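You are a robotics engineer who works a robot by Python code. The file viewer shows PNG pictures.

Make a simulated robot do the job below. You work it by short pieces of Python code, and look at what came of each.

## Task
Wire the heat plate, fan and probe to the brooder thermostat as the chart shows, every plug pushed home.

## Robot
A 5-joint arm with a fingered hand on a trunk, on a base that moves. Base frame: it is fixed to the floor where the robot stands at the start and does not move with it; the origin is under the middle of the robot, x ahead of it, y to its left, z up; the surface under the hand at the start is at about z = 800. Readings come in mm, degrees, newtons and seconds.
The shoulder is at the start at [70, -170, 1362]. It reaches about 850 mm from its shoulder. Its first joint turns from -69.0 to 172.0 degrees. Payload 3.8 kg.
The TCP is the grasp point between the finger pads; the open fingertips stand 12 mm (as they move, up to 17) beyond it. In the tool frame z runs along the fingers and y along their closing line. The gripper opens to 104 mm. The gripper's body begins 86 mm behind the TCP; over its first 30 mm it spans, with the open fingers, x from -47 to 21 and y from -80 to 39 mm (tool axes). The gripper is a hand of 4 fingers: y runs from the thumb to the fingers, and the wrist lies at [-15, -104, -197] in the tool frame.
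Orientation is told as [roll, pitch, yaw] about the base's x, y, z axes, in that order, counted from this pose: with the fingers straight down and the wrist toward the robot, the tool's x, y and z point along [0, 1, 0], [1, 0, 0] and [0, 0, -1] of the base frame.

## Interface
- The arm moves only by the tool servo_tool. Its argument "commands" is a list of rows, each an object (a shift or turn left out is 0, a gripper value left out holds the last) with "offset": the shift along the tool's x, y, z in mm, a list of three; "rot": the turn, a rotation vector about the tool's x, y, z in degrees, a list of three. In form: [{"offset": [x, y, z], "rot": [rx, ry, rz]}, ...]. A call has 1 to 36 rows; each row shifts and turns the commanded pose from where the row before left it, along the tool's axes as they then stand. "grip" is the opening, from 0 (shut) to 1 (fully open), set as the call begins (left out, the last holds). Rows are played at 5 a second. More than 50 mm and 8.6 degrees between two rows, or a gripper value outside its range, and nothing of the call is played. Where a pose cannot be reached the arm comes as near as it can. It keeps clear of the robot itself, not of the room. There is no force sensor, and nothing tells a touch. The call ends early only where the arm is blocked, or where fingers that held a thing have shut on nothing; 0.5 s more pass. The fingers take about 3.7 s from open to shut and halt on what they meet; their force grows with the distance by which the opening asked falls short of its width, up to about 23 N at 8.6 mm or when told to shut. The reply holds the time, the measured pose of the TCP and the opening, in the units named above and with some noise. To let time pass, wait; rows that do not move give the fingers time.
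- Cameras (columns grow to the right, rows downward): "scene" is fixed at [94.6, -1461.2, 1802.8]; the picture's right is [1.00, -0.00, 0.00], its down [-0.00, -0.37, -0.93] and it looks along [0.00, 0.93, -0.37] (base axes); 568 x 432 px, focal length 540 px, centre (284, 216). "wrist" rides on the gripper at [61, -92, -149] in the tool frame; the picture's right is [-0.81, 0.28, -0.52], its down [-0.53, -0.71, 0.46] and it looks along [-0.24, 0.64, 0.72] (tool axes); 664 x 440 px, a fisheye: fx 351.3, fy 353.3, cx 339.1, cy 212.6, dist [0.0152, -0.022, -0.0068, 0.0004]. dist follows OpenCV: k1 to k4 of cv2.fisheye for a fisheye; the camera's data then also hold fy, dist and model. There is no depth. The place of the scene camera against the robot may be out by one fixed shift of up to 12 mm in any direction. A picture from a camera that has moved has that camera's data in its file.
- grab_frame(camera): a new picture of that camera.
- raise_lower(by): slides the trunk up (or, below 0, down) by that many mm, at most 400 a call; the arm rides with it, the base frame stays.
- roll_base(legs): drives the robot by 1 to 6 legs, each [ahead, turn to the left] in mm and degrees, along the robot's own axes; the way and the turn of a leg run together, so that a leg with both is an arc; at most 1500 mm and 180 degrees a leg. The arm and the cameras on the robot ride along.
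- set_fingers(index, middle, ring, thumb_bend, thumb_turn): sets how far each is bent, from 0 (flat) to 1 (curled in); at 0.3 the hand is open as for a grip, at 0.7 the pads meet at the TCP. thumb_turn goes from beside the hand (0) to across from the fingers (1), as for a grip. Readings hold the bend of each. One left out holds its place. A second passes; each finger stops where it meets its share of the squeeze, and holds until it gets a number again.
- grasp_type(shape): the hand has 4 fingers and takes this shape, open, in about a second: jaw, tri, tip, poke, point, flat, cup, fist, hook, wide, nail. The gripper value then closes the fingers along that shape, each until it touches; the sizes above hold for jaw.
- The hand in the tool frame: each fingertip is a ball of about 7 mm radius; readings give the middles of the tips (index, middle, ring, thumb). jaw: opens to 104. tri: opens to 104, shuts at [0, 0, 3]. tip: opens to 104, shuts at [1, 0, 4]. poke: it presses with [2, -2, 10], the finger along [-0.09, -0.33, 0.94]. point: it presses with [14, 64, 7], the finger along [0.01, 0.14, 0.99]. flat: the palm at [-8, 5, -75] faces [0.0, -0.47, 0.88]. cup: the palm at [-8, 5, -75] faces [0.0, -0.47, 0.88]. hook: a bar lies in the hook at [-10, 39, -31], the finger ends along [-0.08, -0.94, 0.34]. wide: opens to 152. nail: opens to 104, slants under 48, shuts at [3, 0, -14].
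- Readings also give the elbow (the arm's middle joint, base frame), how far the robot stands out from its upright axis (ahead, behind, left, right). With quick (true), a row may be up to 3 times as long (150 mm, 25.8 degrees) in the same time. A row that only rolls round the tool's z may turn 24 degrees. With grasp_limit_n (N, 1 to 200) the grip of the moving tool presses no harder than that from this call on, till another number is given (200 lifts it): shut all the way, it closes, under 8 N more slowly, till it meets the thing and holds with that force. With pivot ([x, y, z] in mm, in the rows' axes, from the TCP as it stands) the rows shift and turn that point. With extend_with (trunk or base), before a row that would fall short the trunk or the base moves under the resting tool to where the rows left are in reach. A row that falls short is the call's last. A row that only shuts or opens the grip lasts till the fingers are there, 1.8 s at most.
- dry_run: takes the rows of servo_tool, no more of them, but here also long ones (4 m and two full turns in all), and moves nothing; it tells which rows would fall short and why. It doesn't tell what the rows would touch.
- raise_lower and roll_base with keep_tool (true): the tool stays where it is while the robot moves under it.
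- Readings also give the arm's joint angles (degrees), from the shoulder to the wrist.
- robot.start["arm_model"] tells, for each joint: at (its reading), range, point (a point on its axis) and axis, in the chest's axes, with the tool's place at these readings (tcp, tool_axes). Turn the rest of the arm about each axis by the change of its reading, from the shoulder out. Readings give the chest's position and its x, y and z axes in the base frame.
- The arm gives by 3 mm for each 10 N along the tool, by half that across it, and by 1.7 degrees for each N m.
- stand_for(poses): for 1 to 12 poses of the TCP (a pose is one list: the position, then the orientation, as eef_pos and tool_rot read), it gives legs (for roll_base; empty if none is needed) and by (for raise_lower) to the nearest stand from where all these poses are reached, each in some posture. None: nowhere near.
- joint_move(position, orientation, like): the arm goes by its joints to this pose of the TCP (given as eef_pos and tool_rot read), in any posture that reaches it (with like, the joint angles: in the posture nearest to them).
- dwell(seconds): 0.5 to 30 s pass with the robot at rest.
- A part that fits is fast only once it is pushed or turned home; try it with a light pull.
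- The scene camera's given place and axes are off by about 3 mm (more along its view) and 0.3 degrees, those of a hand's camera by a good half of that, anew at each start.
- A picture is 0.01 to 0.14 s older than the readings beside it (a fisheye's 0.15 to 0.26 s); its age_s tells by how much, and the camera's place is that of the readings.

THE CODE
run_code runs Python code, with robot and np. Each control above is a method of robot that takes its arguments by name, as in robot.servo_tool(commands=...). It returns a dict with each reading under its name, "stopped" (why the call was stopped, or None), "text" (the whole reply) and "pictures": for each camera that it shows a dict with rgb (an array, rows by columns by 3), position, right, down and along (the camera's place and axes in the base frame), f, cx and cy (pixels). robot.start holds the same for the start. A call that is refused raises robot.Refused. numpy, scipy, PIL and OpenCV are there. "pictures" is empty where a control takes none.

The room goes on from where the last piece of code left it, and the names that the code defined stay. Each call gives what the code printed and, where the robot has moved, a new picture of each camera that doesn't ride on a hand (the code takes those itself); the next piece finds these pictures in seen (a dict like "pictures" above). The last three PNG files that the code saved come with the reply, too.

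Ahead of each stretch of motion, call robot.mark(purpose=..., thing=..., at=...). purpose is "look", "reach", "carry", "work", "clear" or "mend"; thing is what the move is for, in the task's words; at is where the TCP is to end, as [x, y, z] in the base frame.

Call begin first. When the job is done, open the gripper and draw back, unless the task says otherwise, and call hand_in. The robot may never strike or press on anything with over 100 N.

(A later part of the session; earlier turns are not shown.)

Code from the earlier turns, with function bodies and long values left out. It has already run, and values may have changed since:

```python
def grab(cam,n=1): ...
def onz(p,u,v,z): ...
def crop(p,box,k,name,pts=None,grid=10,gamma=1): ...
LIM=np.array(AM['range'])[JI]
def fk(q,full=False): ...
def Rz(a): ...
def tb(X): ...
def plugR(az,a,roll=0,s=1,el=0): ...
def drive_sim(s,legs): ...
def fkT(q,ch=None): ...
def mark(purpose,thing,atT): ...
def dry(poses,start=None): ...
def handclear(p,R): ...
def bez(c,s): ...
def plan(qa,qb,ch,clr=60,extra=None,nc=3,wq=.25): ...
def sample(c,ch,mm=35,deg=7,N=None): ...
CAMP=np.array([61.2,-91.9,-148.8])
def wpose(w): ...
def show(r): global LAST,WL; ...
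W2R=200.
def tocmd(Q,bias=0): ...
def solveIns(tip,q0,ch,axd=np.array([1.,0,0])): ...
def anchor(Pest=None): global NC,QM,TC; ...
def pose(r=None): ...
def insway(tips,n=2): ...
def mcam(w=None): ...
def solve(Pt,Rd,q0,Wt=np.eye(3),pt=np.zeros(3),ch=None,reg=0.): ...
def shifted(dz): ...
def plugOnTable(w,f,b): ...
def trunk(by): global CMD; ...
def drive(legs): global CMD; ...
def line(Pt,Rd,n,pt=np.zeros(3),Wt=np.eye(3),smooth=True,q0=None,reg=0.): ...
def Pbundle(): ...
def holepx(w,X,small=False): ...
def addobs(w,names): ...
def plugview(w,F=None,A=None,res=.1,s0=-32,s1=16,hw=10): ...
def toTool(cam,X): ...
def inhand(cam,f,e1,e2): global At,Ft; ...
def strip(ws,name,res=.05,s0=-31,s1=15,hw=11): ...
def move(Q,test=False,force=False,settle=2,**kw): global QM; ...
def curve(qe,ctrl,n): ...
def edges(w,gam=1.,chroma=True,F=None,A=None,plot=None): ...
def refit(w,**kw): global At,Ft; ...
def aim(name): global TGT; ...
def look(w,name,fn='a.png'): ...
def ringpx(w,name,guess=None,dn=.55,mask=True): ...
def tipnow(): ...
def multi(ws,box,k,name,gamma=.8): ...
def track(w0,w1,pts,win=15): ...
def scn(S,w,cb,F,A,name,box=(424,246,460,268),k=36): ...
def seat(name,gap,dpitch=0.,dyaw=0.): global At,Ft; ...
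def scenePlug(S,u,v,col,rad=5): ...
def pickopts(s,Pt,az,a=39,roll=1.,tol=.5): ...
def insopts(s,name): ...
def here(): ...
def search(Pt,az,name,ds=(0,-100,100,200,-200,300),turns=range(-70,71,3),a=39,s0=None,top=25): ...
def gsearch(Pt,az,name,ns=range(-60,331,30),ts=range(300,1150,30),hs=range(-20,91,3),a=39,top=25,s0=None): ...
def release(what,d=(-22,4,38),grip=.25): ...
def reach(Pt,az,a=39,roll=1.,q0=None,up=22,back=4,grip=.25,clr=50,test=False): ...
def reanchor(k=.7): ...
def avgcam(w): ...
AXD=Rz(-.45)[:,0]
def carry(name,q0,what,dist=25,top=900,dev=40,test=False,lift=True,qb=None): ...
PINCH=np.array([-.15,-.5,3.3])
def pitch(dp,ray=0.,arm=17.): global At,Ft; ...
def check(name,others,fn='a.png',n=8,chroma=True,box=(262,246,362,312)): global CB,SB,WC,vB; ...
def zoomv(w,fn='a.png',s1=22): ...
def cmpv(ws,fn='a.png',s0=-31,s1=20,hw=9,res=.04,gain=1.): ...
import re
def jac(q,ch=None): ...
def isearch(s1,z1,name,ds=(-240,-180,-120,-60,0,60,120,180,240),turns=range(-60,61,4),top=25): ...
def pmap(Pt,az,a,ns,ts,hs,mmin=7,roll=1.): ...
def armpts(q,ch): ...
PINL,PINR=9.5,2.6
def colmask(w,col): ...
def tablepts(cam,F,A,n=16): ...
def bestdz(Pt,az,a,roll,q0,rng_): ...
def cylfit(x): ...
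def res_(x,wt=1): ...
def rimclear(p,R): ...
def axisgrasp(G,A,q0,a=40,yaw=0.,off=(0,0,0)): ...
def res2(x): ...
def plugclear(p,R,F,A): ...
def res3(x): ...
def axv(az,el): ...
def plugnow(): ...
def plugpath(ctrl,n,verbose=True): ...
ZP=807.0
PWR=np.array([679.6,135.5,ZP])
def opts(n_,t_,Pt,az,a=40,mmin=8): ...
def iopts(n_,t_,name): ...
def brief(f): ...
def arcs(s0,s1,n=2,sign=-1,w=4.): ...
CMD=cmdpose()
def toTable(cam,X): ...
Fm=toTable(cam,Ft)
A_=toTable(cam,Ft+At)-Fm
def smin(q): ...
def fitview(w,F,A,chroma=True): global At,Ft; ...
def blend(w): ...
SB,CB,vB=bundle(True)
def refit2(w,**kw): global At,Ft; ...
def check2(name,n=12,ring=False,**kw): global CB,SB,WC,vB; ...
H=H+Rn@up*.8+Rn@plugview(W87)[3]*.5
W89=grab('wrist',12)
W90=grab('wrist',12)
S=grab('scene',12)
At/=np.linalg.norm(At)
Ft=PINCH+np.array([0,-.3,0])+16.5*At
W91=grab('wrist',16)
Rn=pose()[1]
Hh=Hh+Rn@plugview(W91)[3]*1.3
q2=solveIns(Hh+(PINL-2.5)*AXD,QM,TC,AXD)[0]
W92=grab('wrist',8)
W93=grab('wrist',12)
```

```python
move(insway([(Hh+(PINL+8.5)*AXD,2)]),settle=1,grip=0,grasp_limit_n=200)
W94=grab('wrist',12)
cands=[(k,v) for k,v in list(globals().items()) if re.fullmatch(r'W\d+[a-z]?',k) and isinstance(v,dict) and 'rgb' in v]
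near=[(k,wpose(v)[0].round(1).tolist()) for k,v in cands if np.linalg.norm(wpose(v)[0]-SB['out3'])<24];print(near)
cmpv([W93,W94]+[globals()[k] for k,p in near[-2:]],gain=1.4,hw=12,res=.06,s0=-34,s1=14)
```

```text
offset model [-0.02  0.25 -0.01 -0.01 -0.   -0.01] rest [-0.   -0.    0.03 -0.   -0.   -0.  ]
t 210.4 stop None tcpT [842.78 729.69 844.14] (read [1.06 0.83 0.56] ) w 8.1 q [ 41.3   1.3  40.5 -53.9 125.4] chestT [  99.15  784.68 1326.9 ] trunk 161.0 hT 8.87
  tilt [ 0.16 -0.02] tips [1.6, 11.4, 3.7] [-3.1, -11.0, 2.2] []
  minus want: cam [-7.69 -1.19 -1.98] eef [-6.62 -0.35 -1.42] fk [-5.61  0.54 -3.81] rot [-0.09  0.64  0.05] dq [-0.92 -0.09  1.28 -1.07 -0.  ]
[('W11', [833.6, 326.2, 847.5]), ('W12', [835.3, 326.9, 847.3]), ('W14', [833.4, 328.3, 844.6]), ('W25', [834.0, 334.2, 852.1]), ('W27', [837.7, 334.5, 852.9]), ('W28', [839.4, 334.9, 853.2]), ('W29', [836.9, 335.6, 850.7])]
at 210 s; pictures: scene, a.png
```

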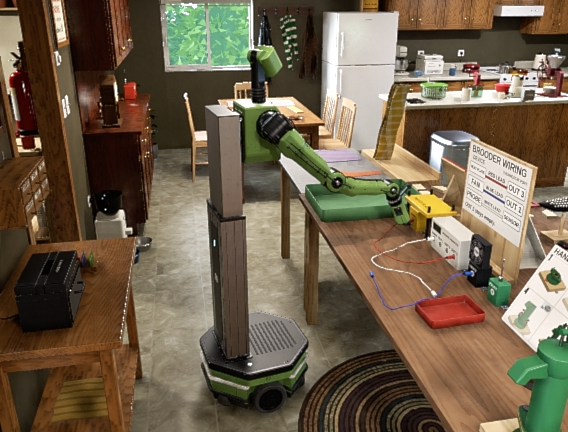

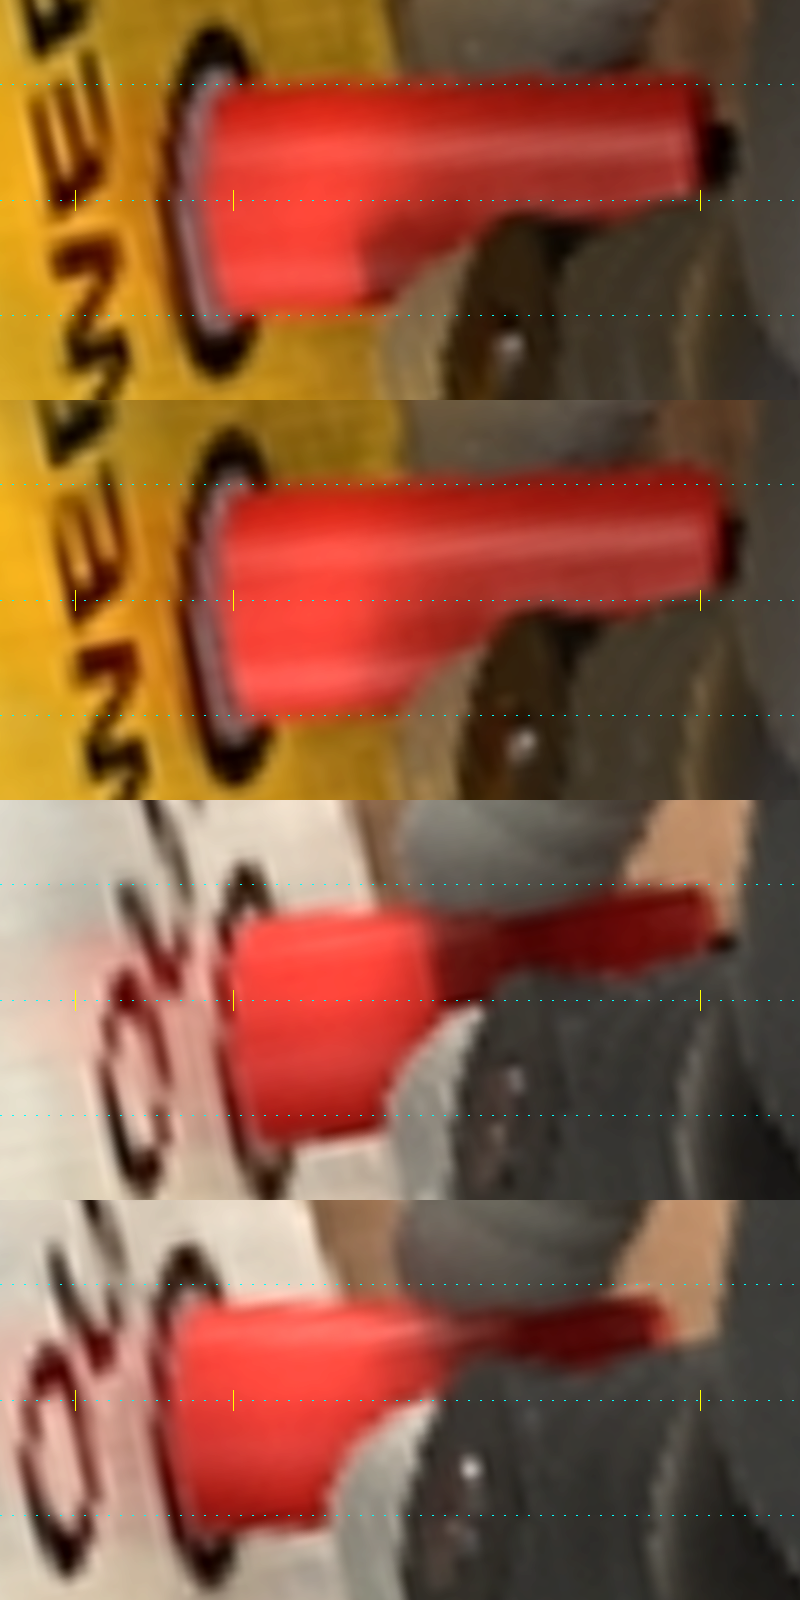

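```python
move(insway([(Hh+(PINL-4.5)*AXD,4)]),grip=0,grasp_limit_n=18)
W95=grab('wrist',12);cmpv([W94,W95],gain=1.4,hw=12,res=.05,s0=-34,s1=16)
S=grab('scene',16);crop(S,(355,260,400,315),18,'c.png',grid=5)
```

```text
offset model [-0.02  0.25 -0.01 -0.01 -0.   -0.01] rest [-0.   -0.    0.03 -0.   -0.   -0.  ]
t 211.7 stop None tcpT [838.25 730.44 845.91] (read [1.39 0.52 1.49] ) w 8.2 q [ 38.6   1.3  46.2 -56.2 125.4] chestT [ 103.63  784.6  1326.  ] trunk 161.0 hT 8.88
  tilt [-0.03 -0.  ] tips [2.0, 10.8, 4.2] [1.6, -11.2, 3.6] []
  minus want: cam [ 0.79 -0.54 -0.21] eef [ 2.18 -0.02  1.28] fk [ 1.49 -0.11  1.02] rot [-0.04 -0.06  0.12] dq [ 0.38  0.03 -0.48  0.08 -0.17]
at 212 s; pictures: scene, a.png, c.png
```

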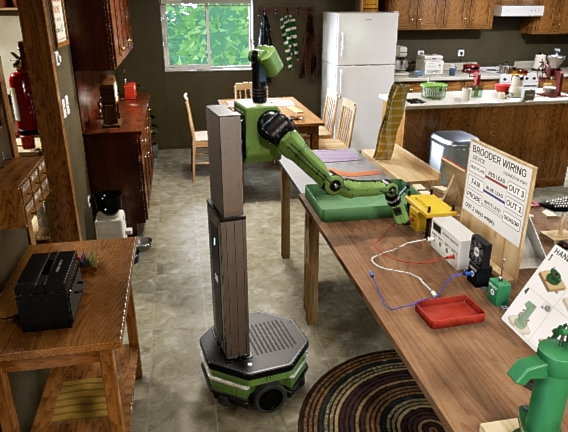

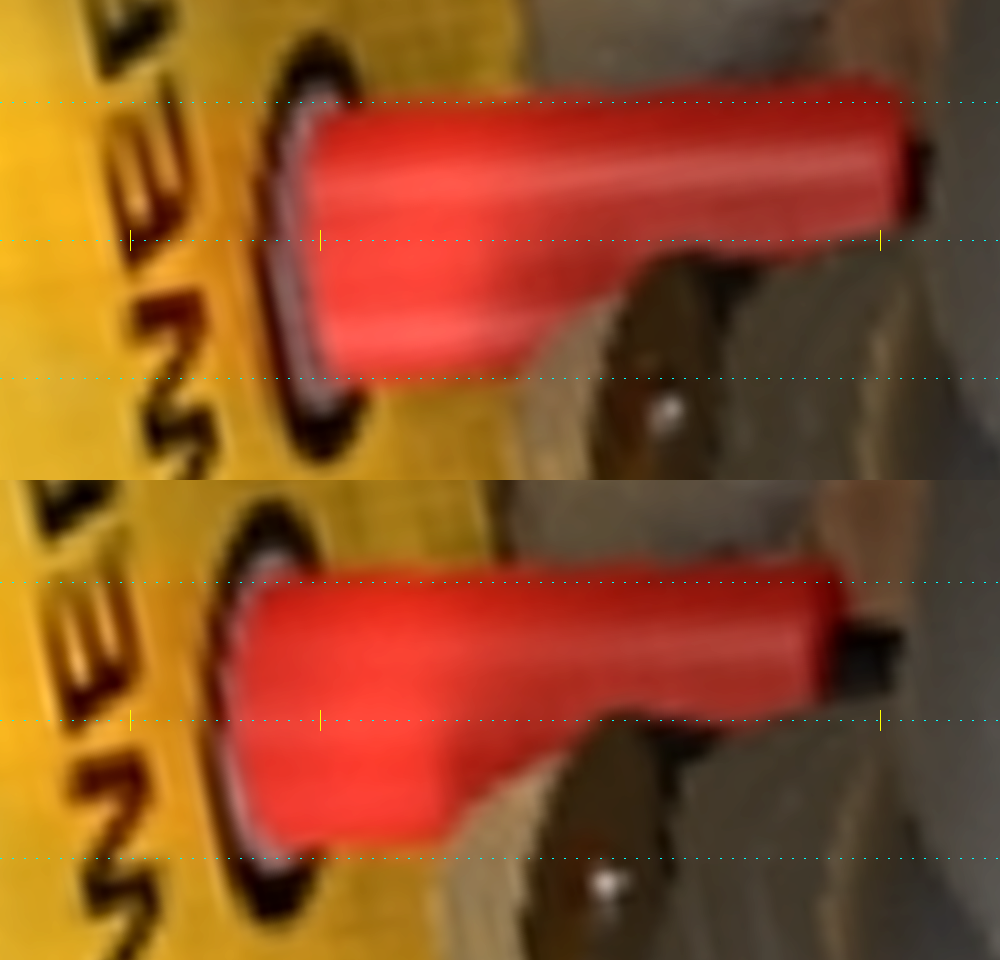

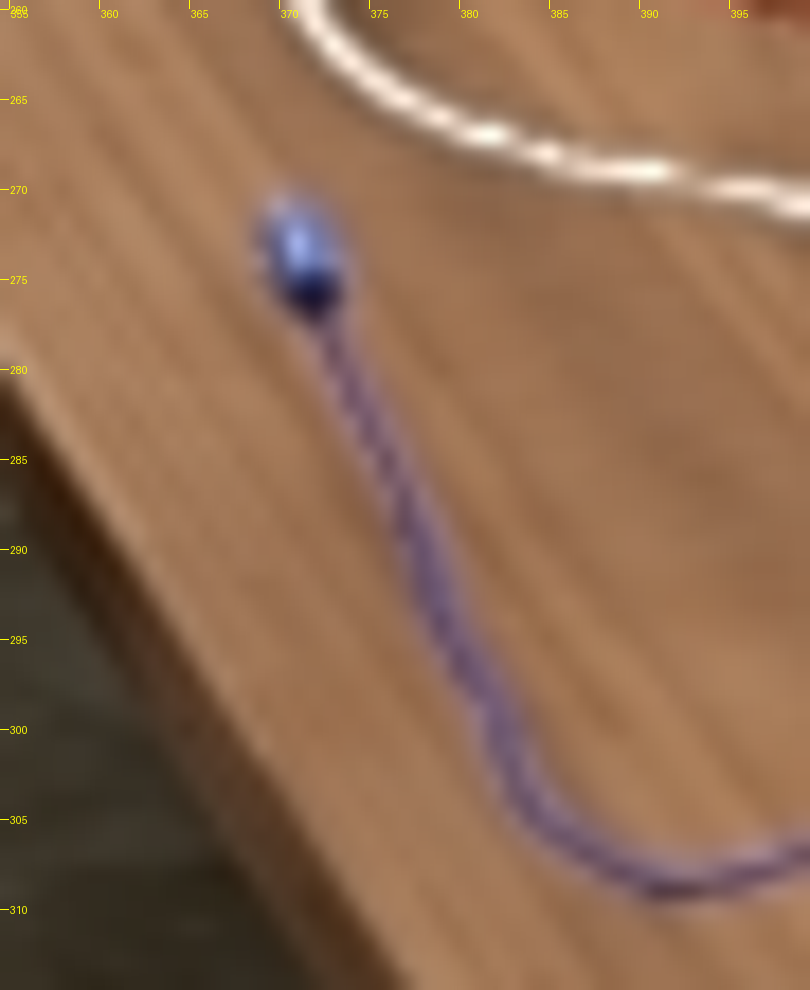

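```python
PBL=tb(onz(S,370.9,273.6,ZP))+[-1.5,-5,0];pp=[tb(onz(S,u,v,803)) for u,v in ((372.7,278.5),(376,286),(379,295))];print(PBL,np.round(pp),np.degrees(np.arctan2(*(pp[0]-pp[1])[1::-1])))
print('scene minus wrist for red L',np.array([476.41,519.54])-(Fm-14*A_)[:2])
for az in (74,80,86): print(az,end=' ');bestdz(PBL,az,40,1.2,[-45,75,70,35,115],range(-200,100,5))
def camfore(q):
    p,R,pts,ax=fk(np.array(q,float),True);c=p+R@CAMP;a,b=pts[2],pts[3];s=np.clip((c-a)@(b-a)/((b-a)@(b-a)),0,1);return np.linalg.norm(c-a-s*(b-a)).round(0),pts[2].round(0)
for q in ([-32,54,104,14,114],[-38,61,100,24,116],[-46,78,68,38,114],[-44.6,50.6,107,-10.6,103]): print(q,camfore(q))
s0=here()
for d,tu in ((0,10),(0,20),(0,28),(100,5),(200,3),(200,15),(-60,15)):
    s_=drive_sim(s0,[(d,tu)]);o=[]
    for z in range(1150,1481,10):
        ch=(np.r_[s_[:2],z],Rz(s_[2]));q,_,_,ep,er=solve(PBL,plugR(80,40,1.2),np.array([-45,60,65,35,105.]),pt=PINCH,ch=ch);o.append((np.linalg.norm(er),z,q.round(0)))
    print(d,tu,s_.round(0),min(o,key=lambda x:x[0]))
print(LIM)
```

```text
[508.71 319.09 807.  ] [[506. 292. 803.]
 [498. 233. 803.]
 [485. 168. 803.]] 81.90643615176938
scene minus wrist for red L [0.99 9.03]
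74 (np.float64(0.5300778930069412), -70, array([-43.72,  71.61,  70.92,  31.83, 116.21]), array([-0.32, -0.18, -0.38]))
80 (np.float64(0.32950183075600076), -90, array([-45.22,  75.58,  69.3 ,  38.12, 115.95]), array([-0.22, -0.09, -0.23]))
86 (np.float64(0.23213345263003776), -110, array([-46.43,  79.3 ,  67.46,  44.38, 115.31]), array([-0.16, -0.05, -0.16]))
[-32, 54, 104, 14, 114] (np.float64(91.0), array([ -11., -444., -185.]))
[-38, 61, 100, 24, 116] (np.float64(91.0), array([  -8., -466., -148.]))
[-46, 78, 68, 38, 114] (np.float64(89.0), array([  40., -501.,  -70.]))
[-44.6, 50.6, 107, -10.6, 103] (np.float64(91.0), array([ -60., -432., -174.]))
0 10 [103. 785.  19.] (np.float64(0.12625003300433418), 1290, array([-44.,  64.,  53.,  47., 111.]))
0 20 [103. 785.  29.] (np.float64(0.279179075612656), 1320, array([-40.,  54.,  32.,  60., 108.]))
0 28 [103. 785.  37.] (np.float64(0.45601027036848524), 1320, array([-35.,  49.,  10.,  74., 107.]))
100 5 [201. 805.  14.] (np.float64(0.5213543448167284), 1310, array([-48.,  60.,  53.,  52., 103.]))
200 3 [300. 821.  12.] (np.float64(0.17837949846079335), 1320, array([-51.,  55.,  46.,  62.,  97.]))
200 15 [294. 842.  24.] (np.float64(0.4735153304425016), 1300, array([-44.,  47.,  13.,  85.,  98.]))
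-60 15 [ 45. 769.  24.] (np.float64(0.5955657730133744), 1280, array([-42.,  64.,  50.,  47., 115.]))
[[ -66.  170.]
 [ -23.  147.]
 [   2.  144.]
 [-115.  115.]
 [-172.  172.]]
at 212 s; pictures: none, as the robot has not moved
```

```python
print(W2R)
PBL=PBL+[0,-3,0];dz=-90
for z_ in (0,-90): print(solveIns(SB['out1']-22*AXD,[25,25,60,-70,120],shifted(z_),AXD),solveIns(SB['out1']+20*AXD,[25,25,60,-70,120],shifted(z_),AXD)[0])
P,R=pose()
Q0_=[QM,QM]+[solve(P+d,R,QM,ch=TC,reg=.6)[0] for d in ([-1,2.5,3.5],[-6,9,13],[-18,14,33])]
qg=solve(PBL-3*Rz(80)[:,0]+[0,0,2],plugR(80,40,1.2),np.array([-45,75,70,38,116.]),pt=PINCH,ch=shifted(dz))[0]
qb=solve(PBL-7*Rz(80)[:,0]+[0,0,20],plugR(80,40,1.2),qg,pt=PINCH,ch=shifted(dz),reg=.7)[0];print(qg,qb)
c=plan(Q0_[-1],qb,TC,clr=70);Q=Q0_+list(sample(c,TC,mm=42))[1:]
for q in Q: print(fkT(q,TC)[0].round(0),q.round(0),handclear(*fkT(q,TC)).min().round(0),smin(q))
print(dry(tocmd(Q),CMD)[1])
```

```text
200.0
(array([ 29.92,  22.99,  53.83, -56.5 , 113.05]), np.float64(22.912774527983316), np.float64(1.2699420755383668e-25)) [ 44.86  21.6   27.98 -44.68 108.96]
(array([ 29.39,  25.71,  71.86, -73.88, 111.68]), np.float64(19.807699552415308), np.float64(3.809771621832317e-24)) [ 39.26  23.94  55.82 -67.02 108.98]
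[-45.13  75.74  68.09  39.22 116.11] [-45.82  78.3   65.53  45.11 118.1 ]
[837. 731. 846.] [ 38.   1.  47. -56. 126.] 5.0 1.28
[837. 731. 846.] [ 38.   1.  47. -56. 126.] 5.0 1.28
[836. 733. 850.] [ 38.   1.  48. -57. 126.] 6.0 1.32
[831. 740. 859.] [ 37.   1.  52. -61. 125.] 11.0 1.45
[819. 745. 879.] [ 34.   0.  61. -67. 125.] 23.0 1.72
[810. 721. 891.] [ 28.   2.  71. -66. 122.] 32.0 2.08
[798. 700. 903.] [ 23.   4.  79. -64. 119.] 44.0 2.01
[787. 682. 916.] [ 18.   6.  86. -60. 116.] 55.0 1.89
[778. 666. 927.] [ 14.   9.  90. -55. 114.] 64.0 1.77
[771. 649. 936.] [ 10.  11.  93. -48. 113.] 71.0 1.68
[766. 630. 939.] [  7.  14.  93. -39. 112.] 76.0 1.59
[760. 604. 936.] [  4.  18.  90. -28. 113.] 81.0 1.5
[751. 567. 927.] [  1.  23.  86. -15. 114.] 81.0 1.4
[736. 529. 918.] [ -1.  28.  81.  -5. 115.] 73.0 1.32
[718. 493. 912.] [ -4.  33.  78.   3. 116.] 70.0 1.26
[695. 458. 910.] [ -8.  39.  76.  10. 117.] 71.0 1.23
[668. 428. 911.] [-13.  45.  75.  16. 118.] 77.0 1.24
[642. 408. 914.] [-18.  51.  75.  20. 118.] 84.0 1.28
[619. 395. 917.] [-23.  56.  76.  23. 118.] 90.0 1.34
[596. 387. 917.] [-28.  61.  77.  26. 118.] 94.0 1.42
[573. 381. 916.] [-33.  66.  77.  29. 118.] 95.0 1.52
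[549. 370. 914.] [-38.  71.  76.  32. 117.] 95.0 1.63
[524. 344. 913.] [-43.  76.  72.  38. 117.] 95.0 1.77
[512. 320. 917.] [-45.  78.  68.  43. 118.] 99.0 1.85
[508. 307. 920.] [-46.  78.  66.  45. 118.] 102.0 1.89
  offset model [-0.03  0.25 -0.01 -0.01 -0.   -0.01] rest [-0.   -0.    0.03 -0.   -0.   -0.  ]
would fall short: row 21 (row 21: the arm can't take that pose from this posture; short by 14.0 mm and 3.0 degrees; another posture of the arm reaches the last pose; with extend_with the robot looks for a place from which the rows are in reach)
fingertips at the last pose, as now bent (base frame): [[448.0, 406.0, 917.0], [440.0, 357.0, 959.0], [439.0, 339.0, 953.0], [425.0, 404.0, 918.0]]
at 212 s; pictures: scene
```

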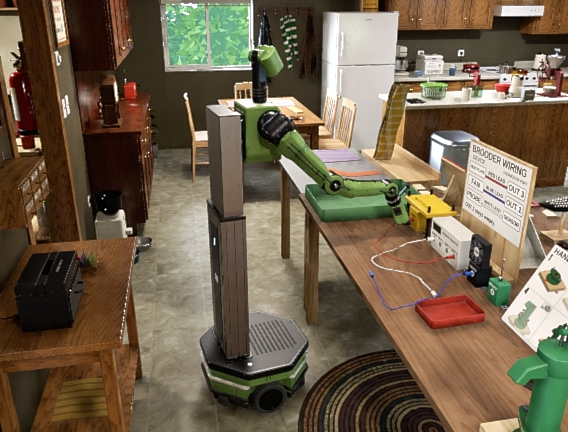

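```python
import io,contextlib
def dryq(Q):
    with contextlib.redirect_stdout(io.StringIO()): w,t=dry(tocmd(list(Q)),CMD)
    m=re.search(r'row (\d+) \(',t)
    return 'ok' if not w else (np.round(Q[int(m.group(1))-1]).tolist(),t.split('\n')[0][30:130])
def via(*qs,n=8):
    o=[];a=QM
    for b in qs:
        b=np.array(b,float);o+=[a+(b-a)*(i+1)/n for i in range(n)];a=b
    return o
print('fine',dryq(Q[5:19:2]+list(bez(np.array(Q[18:23]),np.linspace(0,1,24)))))
red=[-41,43,103,-9,96]
print('red',dryq(via(red,n=12)))
for t_ in (qb,[-41,70,103,-9,96],[-41,43,103,30,96],[-41,43,70,40,96],[-41,43,103,-9,130],[-51,55,46,62,97],[-48,60,53,52,103],[-44,64,53,47,111],[-40,54,32,60,108]):
    print(np.round(t_),dryq(via(red,t_,n=14)))
```

```text
fine ok
red ok
Traceback (most recent call last):
  File "code184", line 15, in <module>
    print(np.round(t_),dryq(via(red,t_,n=14)))
                       ~~~~^^^^^^^^^^^^^^^^^^
  File "code184", line 5, in dryq
    return 'ok' if not w else (np.round(Q[int(m.group(1))-1]).tolist(),t.split('\n')[0][30:130])
                                              ^^^^^^^
AttributeError: 'NoneType' object has no attribute 'group'
at 212 s; pictures: scene
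```

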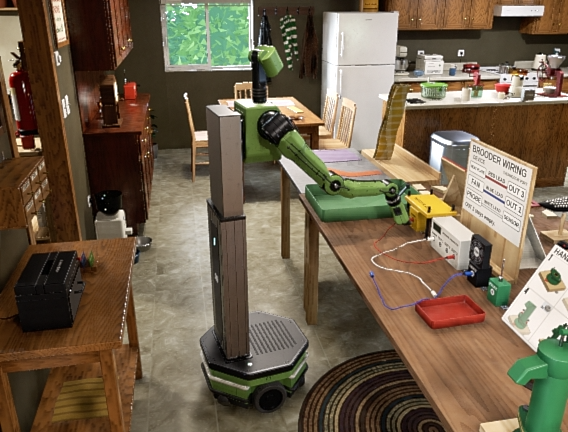

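```python
def dryq(Q):
    with contextlib.redirect_stdout(io.StringIO()): w,t=dry(tocmd(list(Q)),CMD)
    m=re.search(r'\(row (\d+)',t)
    if w: return (np.round(Q[int(m.group(1))-1]).tolist(),t.split('\n')[0][18:150])
    ft=tb(np.array(eval(t.split('frame): ')[1].split('\n')[0])));p,R=fkT(Q[-1],TC)
    return 'ok',(ft-(p+np.array(LAST['fingertips'])@R.T))[[0,3]].mean(0)
for t_ in (qb,[-41,70,103,-9,96],[-41,43,103,30,96],[-41,43,70,40,96],[-41,43,103,-9,130],[-51,55,46,62,97],[-48,60,53,52,103],[-44,64,53,47,111],[-40,54,32,60,108]):
    print(np.round(t_),dryq(via(red,t_,n=17)))
for mm,dg in ((42,6),(35,5),(30,4.6)):
    Q=Q0_+list(sample(c,TC,mm=mm,deg=dg))[1:];print(len(Q),dryq(Q) if len(Q)<=36 else '')
```

```text
[-46.  78.  66.  45. 118.] ([-44.0, 62.0, 83.0, 20.0, 108.0], "row 26, 34 (row 26: the arm can't take that pose from this posture; short by 14.0 mm and 1.0 degrees; no clear posture reaches the l")
[-41  70 103  -9  96] ('ok', array([-0.6 , -0.69,  0.71]))
[-41  43 103  30  96] ('ok', array([-0.51,  0.06, -0.21]))
[-41  43  70  40  96] ('ok', array([-0.76, -0.54,  0.14]))
[-41  43 103  -9 130] ('ok', array([-1.14,  0.07, -0.82]))
[-51  55  46  62  97] ([-46.0, 49.0, 73.0, 29.0, 97.0], "row 26, 34 (row 26: the arm can't take that pose from this posture; short by 10.0 mm and 0.0 degrees; no clear posture reaches the l")
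[-48  60  53  52 103] ('ok', array([-0.91, -0.3 ,  0.14]))
[-44  64  53  47 111] ('ok', array([-0.73, -0.14,  0.4 ]))
[-40  54  32  60 108] ([-40.0, 49.0, 65.0, 28.0, 102.0], "row 26, 34 (row 26: the arm can't take that pose from this posture; short by 11.0 mm and 0.0 degrees; no clear posture reaches the l")
28 ([-39.0, 72.0, 76.0, 33.0, 117.0], "row 25 (row 25: the arm can't take that pose from this posture; short by 13.0 mm and 3.0 degrees; no clear posture reaches the last ")
32 ([-30.0, 63.0, 77.0, 27.0, 118.0], "row 26 (row 26: the arm can't take that pose from this posture; short by 10.0 mm and 2.0 degrees; no clear posture reaches the last ")
34 ('ok', array([-0.24, -0.72, -0.32]))
at 212 s; pictures: scene
```

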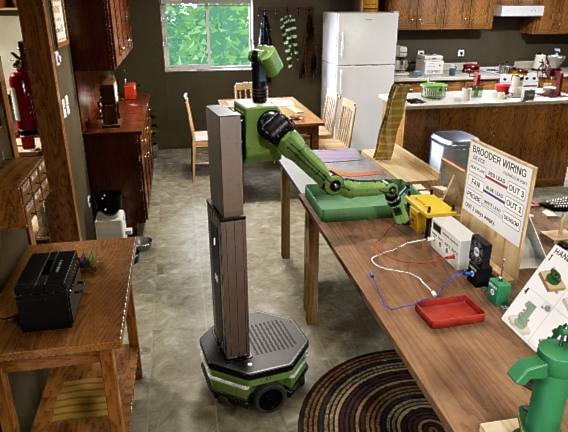

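```python
import inspect
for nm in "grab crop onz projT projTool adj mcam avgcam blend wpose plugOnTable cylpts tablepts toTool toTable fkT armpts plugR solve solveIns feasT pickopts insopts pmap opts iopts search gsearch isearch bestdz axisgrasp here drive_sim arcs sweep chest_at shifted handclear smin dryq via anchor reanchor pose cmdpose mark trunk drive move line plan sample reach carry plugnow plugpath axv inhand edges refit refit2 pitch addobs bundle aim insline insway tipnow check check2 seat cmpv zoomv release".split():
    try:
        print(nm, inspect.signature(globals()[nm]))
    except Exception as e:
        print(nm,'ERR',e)
print(len(Q)); print(dryq(Q))
print(PBL,PWR,PINL,PINR,PINCH)
```

```text
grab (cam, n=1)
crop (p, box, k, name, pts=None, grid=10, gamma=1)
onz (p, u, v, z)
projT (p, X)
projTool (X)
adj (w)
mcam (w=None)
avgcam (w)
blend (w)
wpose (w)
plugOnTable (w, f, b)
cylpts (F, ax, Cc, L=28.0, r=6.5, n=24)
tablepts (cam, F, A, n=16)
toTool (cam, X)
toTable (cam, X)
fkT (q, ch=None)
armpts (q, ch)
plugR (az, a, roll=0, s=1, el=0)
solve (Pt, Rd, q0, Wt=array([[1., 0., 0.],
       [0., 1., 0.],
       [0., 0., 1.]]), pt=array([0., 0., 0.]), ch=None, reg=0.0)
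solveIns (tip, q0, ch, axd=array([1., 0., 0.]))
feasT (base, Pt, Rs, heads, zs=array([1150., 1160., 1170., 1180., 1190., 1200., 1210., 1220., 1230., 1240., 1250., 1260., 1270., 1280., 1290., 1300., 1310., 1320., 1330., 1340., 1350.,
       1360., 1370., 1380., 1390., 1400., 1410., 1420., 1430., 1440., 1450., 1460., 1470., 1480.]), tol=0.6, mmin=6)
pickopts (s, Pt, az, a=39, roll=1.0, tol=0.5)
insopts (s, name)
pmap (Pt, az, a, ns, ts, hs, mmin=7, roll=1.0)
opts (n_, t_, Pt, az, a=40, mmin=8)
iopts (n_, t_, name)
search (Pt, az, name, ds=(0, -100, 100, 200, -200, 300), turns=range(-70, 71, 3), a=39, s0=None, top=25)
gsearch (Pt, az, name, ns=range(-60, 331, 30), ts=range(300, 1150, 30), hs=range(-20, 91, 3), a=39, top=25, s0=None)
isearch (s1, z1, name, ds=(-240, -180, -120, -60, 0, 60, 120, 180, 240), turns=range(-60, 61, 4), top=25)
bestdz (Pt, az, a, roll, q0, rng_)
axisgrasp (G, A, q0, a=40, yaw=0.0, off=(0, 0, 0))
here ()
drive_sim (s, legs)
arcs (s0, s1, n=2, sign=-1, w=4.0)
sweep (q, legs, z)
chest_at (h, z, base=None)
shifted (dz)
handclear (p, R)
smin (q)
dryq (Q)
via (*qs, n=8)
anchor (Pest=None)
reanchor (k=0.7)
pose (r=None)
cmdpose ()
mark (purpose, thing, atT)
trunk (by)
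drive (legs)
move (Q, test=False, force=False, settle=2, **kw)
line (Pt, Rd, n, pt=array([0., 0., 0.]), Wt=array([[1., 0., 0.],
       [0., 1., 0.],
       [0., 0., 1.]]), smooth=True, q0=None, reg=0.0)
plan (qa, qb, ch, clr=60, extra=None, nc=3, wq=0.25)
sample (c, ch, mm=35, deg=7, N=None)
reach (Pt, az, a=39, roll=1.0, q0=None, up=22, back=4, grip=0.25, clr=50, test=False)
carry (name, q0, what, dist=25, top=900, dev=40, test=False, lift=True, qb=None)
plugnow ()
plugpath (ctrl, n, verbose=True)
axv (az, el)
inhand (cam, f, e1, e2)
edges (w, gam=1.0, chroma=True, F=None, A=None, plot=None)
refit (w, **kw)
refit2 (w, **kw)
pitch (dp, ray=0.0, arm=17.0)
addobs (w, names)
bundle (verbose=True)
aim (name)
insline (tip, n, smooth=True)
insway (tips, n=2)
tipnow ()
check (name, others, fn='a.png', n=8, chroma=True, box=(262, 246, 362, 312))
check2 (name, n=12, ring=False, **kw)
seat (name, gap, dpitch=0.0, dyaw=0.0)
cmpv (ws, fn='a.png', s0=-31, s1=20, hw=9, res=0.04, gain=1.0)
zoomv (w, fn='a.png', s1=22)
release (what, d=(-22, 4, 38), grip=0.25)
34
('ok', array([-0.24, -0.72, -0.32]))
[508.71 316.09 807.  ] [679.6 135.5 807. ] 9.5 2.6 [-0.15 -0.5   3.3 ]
at 212 s; pictures: scene
```

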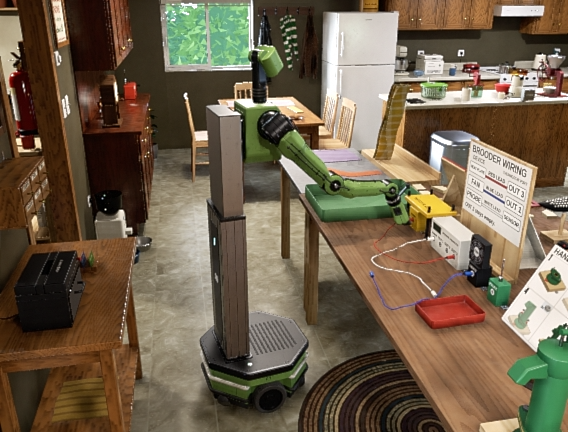

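```python
np.set_printoptions(suppress=True,precision=1,linewidth=160)
for i,q in enumerate(Q):
    p,R=fkT(q)
    print(i,np.array(q),p,R[:,2])
np.set_printoptions(precision=2)
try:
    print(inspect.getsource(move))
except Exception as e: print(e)
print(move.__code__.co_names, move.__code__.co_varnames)
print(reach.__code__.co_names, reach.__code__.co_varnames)
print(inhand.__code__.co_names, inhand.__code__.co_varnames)
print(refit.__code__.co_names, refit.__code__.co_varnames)
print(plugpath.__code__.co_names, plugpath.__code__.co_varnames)
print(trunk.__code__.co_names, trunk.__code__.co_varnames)
```

```text
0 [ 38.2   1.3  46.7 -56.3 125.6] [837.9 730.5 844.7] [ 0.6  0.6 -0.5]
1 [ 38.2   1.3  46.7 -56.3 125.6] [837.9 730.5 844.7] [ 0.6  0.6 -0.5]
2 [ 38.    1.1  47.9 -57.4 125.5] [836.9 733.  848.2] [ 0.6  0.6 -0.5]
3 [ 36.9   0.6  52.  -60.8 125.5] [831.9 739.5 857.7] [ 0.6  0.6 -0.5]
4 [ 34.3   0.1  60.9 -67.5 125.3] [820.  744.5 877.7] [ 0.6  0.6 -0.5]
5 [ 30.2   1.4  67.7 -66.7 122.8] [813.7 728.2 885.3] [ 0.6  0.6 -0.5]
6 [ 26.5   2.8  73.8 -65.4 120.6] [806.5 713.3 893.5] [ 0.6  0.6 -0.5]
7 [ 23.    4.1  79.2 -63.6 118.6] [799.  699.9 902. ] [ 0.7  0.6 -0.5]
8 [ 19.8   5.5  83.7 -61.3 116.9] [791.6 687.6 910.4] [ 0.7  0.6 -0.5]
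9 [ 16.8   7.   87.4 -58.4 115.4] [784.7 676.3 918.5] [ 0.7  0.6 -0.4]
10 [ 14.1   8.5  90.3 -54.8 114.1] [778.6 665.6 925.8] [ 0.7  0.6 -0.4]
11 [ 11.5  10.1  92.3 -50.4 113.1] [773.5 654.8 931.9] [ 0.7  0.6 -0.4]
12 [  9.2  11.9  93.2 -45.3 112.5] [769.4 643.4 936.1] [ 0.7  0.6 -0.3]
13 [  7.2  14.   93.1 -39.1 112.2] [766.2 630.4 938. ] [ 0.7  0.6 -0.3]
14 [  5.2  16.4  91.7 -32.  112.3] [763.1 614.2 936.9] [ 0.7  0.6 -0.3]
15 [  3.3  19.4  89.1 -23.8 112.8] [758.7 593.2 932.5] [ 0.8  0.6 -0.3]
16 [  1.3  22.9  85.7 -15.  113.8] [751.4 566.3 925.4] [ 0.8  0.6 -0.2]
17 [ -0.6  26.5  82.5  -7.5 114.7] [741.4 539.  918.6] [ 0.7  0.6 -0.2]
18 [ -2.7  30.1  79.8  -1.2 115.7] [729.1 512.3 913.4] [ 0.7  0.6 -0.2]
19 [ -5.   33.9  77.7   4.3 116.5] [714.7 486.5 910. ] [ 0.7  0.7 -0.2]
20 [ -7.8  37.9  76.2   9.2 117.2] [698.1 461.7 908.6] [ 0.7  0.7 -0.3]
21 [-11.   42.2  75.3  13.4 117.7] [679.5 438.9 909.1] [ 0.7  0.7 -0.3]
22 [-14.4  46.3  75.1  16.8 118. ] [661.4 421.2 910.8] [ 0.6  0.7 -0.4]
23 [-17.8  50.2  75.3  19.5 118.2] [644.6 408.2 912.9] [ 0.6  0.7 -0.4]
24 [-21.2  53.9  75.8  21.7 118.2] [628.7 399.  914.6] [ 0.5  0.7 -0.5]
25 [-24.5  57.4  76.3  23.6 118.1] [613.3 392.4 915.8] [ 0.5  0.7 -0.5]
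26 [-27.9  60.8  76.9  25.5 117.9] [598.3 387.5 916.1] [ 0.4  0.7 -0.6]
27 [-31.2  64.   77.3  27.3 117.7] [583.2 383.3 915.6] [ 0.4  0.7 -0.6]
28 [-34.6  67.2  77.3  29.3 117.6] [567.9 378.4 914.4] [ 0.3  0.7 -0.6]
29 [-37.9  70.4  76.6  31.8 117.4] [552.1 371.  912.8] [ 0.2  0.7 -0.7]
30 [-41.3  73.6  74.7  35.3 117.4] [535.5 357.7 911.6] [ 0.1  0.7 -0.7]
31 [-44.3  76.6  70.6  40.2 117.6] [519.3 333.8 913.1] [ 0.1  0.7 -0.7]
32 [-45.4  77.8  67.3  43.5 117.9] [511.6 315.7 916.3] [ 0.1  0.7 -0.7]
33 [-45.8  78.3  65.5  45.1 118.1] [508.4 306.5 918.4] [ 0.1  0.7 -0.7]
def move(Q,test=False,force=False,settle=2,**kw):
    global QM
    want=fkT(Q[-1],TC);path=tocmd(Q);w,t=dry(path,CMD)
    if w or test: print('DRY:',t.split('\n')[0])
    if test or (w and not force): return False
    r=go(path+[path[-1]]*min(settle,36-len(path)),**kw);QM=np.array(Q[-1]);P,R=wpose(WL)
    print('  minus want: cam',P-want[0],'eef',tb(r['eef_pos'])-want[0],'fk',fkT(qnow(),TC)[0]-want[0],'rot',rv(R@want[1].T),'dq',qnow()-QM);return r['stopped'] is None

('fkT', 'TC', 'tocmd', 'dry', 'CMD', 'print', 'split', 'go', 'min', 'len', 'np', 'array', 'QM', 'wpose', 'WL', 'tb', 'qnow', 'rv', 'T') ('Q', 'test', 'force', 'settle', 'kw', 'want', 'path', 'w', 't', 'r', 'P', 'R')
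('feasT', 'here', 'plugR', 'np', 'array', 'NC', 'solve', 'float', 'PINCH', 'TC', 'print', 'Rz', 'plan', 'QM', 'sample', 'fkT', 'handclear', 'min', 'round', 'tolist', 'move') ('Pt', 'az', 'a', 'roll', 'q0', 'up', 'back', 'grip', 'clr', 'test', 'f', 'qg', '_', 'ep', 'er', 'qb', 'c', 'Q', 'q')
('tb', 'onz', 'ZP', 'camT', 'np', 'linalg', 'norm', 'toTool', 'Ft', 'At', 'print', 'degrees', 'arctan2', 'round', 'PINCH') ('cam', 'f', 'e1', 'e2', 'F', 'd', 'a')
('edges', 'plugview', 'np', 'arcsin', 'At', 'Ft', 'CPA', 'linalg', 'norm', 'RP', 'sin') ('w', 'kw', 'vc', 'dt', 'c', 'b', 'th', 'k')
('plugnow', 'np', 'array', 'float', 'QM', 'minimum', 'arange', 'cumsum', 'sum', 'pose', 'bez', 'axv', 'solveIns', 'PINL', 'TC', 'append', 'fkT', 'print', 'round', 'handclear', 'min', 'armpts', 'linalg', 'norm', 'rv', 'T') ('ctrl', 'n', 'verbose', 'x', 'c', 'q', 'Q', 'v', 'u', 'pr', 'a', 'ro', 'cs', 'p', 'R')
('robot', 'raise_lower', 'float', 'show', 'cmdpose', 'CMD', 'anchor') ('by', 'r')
at 212 s; pictures: none, as the robot has not moved
```

```python
Qall=[np.array(q) for q in Q]
mark('clear','red lead plug at the heat plate',fkT(Qall[4],TC)[0])
ok=move(Qall[:5],settle=0,grip=.26)
print(ok,LAST['stopped'] if isinstance(LAST,dict) else None)
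print(dryq(Qall[5:]))
```

```text
offset model [-0.03  0.25 -0.01 -0.01 -0.   -0.01] rest [-0.   -0.    0.03 -0.   -0.   -0.  ]
t 214.2 stop None tcpT [820.04 743.81 879.61] (read [2.03 0.69 1.49] ) w 27.1 q [ 34.4   0.1  60.9 -67.5 125.4] chestT [ 103.76  784.26 1326.  ] trunk 161.0 hT 8.87
  tilt [-0.04  0.01] tips [-0.2, 19.9, 3.8] [-0.2, -21.4, 3.3] []
  minus want: cam [ 0.57 -1.17  0.49] eef [ 2.6  -0.48  1.98] fk [ 1.19 -0.34  1.65] rot [ 0.05 -0.   -0.11] dq [ 0.14  0.03  0.03 -0.02  0.14]
True None
([-41.0, 74.0, 75.0, 35.0, 117.0], "row 26 (row 26: the arm can't take that pose from this posture; short by 22.0 mm and 4.0 degrees; another posture of the arm reaches")
at 214 s; pictures: scene
```

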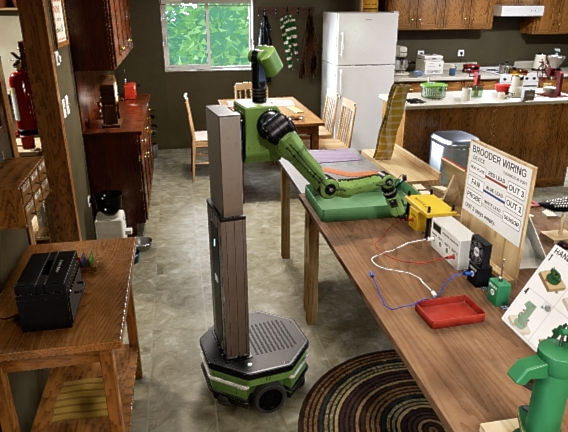

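```python
W96=grab('wrist',4)
from PIL import Image
Image.fromarray(np.clip(W96['rgb'],0,255).astype(np.uint8)).resize((1328,880),Image.LANCZOS).save('a.png')
for mm,deg in [(30,4.6),(28,4.4),(30,4.2),(27,4.0),(32,4.0),(35,3.8),(30,3.9),(40,3.6)]:
    Qx=list(sample(c,TC,mm=mm,deg=deg))[1:]
    print(mm,deg,len(Qx),dryq(Qx) if len(Qx)<=36 else None)
```

```text
30 4.6 29 ([-41.0, 74.0, 75.0, 35.0, 117.0], "row 26 (row 26: the arm can't take that pose from this posture; short by 22.0 mm and 4.0 degrees; another posture of the arm reaches")
28 4.4 31 ([-36.0, 68.0, 77.0, 30.0, 118.0], "row 26 (row 26: the arm can't take that pose from this posture; short by 9.0 mm and 2.0 degrees; another posture of the arm reaches ")
30 4.2 31 ([-35.0, 68.0, 77.0, 30.0, 118.0], "row 26 (row 26: the arm can't take that pose from this posture; short by 9.0 mm and 2.0 degrees; another posture of the arm reaches ")
27 4.0 33 ('ok', array([-0.12,  0.04,  0.22]))
32 4.0 32 ('ok', array([-0.02,  0.53,  0.22]))
35 3.8 34 ('ok', array([-0.61,  0.14,  0.22]))
30 3.9 33 ([-30.0, 63.0, 77.0, 27.0, 118.0], "row 26 (row 26: the arm can't take that pose from this posture; short by 8.0 mm and 2.0 degrees; no clear posture reaches the last p")
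40 3.6 35 ([-46.0, 78.0, 66.0, 45.0, 118.0], "row 35 (row 35: the arm can't take that pose from this posture; short by 7.0 mm and 1.0 degrees; no clear posture reaches the last p")
at 214 s; pictures: scene, a.png
```

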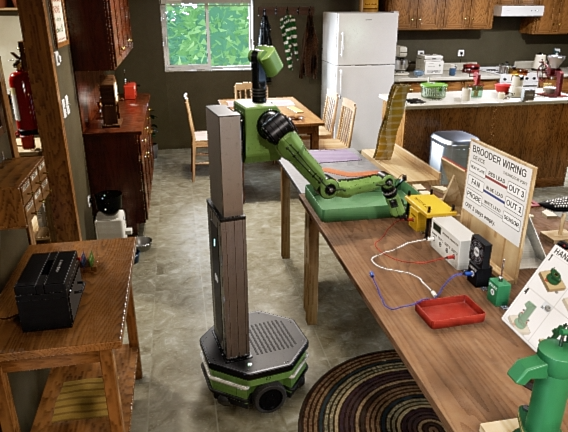

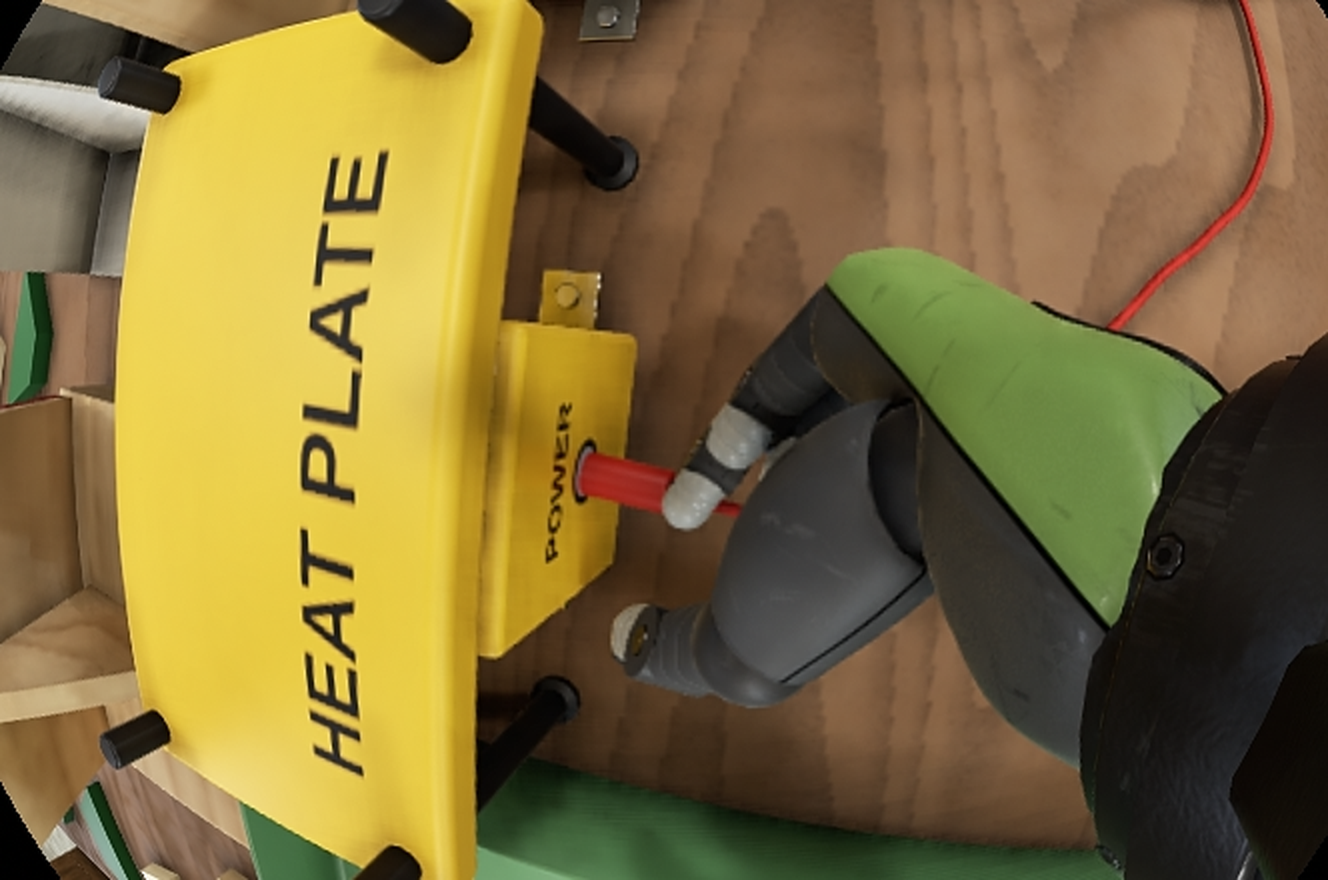

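```python
Q=list(sample(c,TC,mm=32,deg=4.0))[1:]
mark('reach','free plug of the blue lead',PBL)
move(Q,grip=.26)
W97=grab('wrist',4)
Image.fromarray(np.clip(W97['rgb'],0,255).astype(np.uint8)).resize((1328,880),Image.LANCZOS).save('a.png')
```

```text
offset model [-0.04  0.27 -0.   -0.01 -0.   -0.01] rest [-0.   -0.    0.03 -0.   -0.   -0.  ]
t 221.4 stop None tcpT [508.78 305.96 919.59] (read [ 1.38  0.65 -0.59] ) w 27.7 q [-45.6  78.4  65.4  45.5 118.4] chestT [ 103.86  784.75 1325.3 ] trunk 161.0 hT 8.87
  tilt [0.   0.02] tips [0.4, 21.4, 3.8] [-0.2, -21.4, 3.3] []
  minus want: cam [ 0.95 -1.07  0.05] eef [ 2.33 -0.42 -0.55] fk [1.57 0.45 2.22] rot [ 0.33 -0.07  0.08] dq [ 0.22  0.1  -0.13  0.39  0.3 ]
at 221 s; pictures: scene, a.png
```

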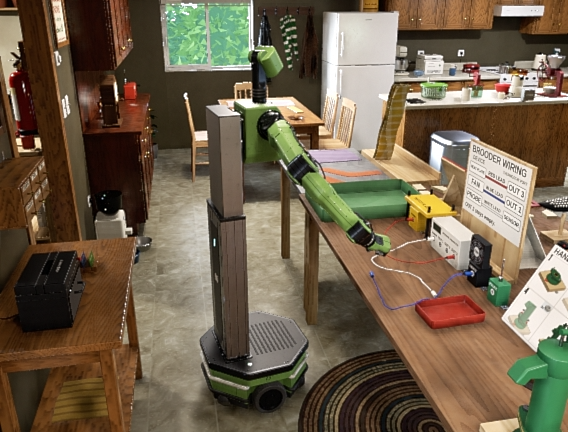

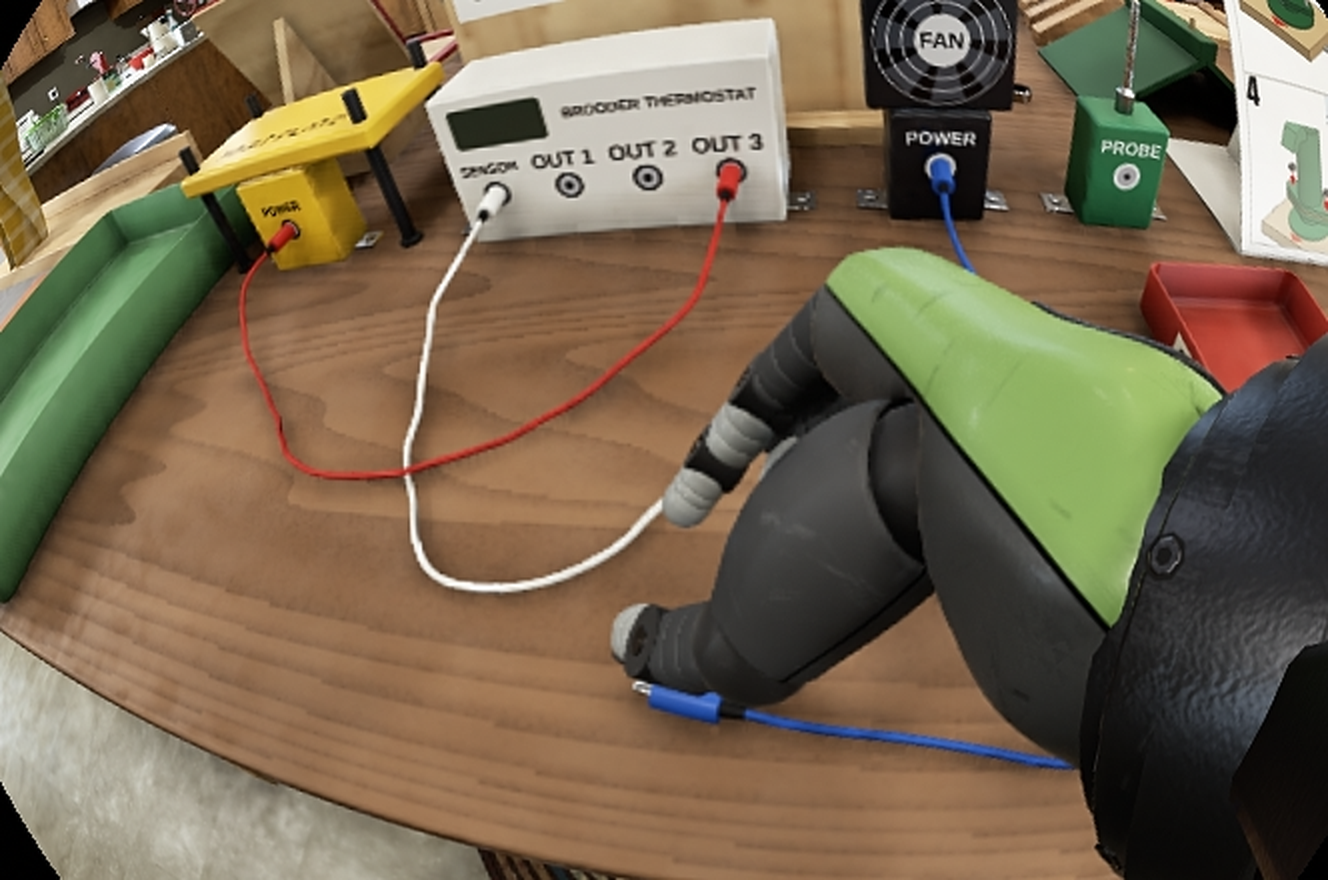

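```python
reanchor()
crop(W97,(305,325,385,375),14,'a.png',grid=5)
```

```text
at 221 s; pictures: a.png
```

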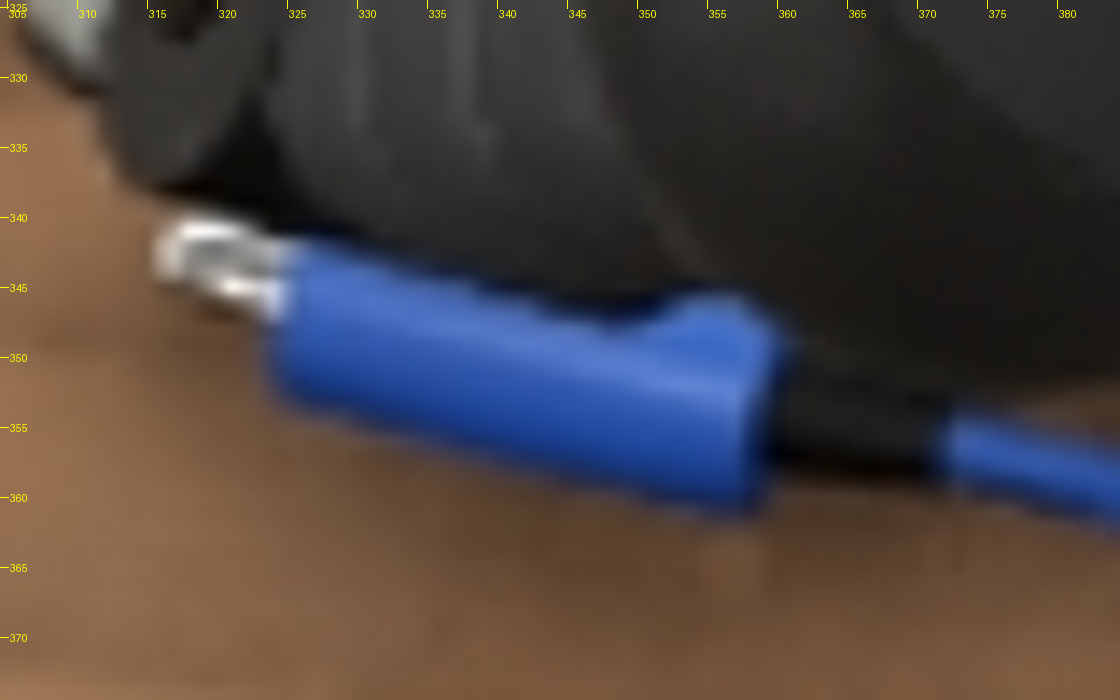

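```python
cam=mcam(W97)
inhand(cam,(326,345.2),(326,353.4),(357,361.6))
F=toTable(cam,Ft);A=toTable(cam,Ft+At)-F
print(F,A)
plugOnTable(cam,(326,345.2),(358.5,353.2))
plugOnTable(cam,(315.5,342.5),(371.5,356.3))
crop(W97,(305,325,385,375),14,'a.png',pts=tablepts(cam,F,A),grid=5)
az=np.degrees(np.arctan2(A[1],A[0]))
Pt=F-18*A;Pt[2]=806.4
print(Pt,az)
for a in (38,40,42):
    bestdz(Pt,az,a,1,[-45,76,68,39,116],range(-150,0,2))
print(pose()[0],LIM)
```

```text
Ft [-52.98   3.3  103.29] At [74.62  4.96 66.39] az 79.9 nearest to pinch [-73.23   1.95  85.27] front ahead 27.1
[511.78 335.67 807.  ] [0.18 0.98 0.  ]
plug mid [509.5  322.03 807.  ] len 27.7 az 80.5
plug mid [509.32 321.32 807.  ] len 47.7 az 80.5
[508.61 317.95 806.4 ] 79.85545937149004
(np.float64(0.025790925775580807), -84, array([-45.76,  75.91,  70.36,  35.98, 114.93]), array([0.02, 0.01, 0.02]))
(np.float64(0.19192895494100493), -90, array([-45.16,  75.68,  69.01,  38.78, 116.1 ]), array([0.13, 0.05, 0.14]))
(np.float64(0.11670614276798365), -94, array([-44.45,  75.13,  67.9 ,  40.85, 116.96]), array([-0.08, -0.03, -0.08]))
[508.98 306.51 919.37] [[ -66.  170.]
 [ -23.  147.]
 [   2.  144.]
 [-115.  115.]
 [-172.  172.]]
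at 221 s; pictures: a.png
```

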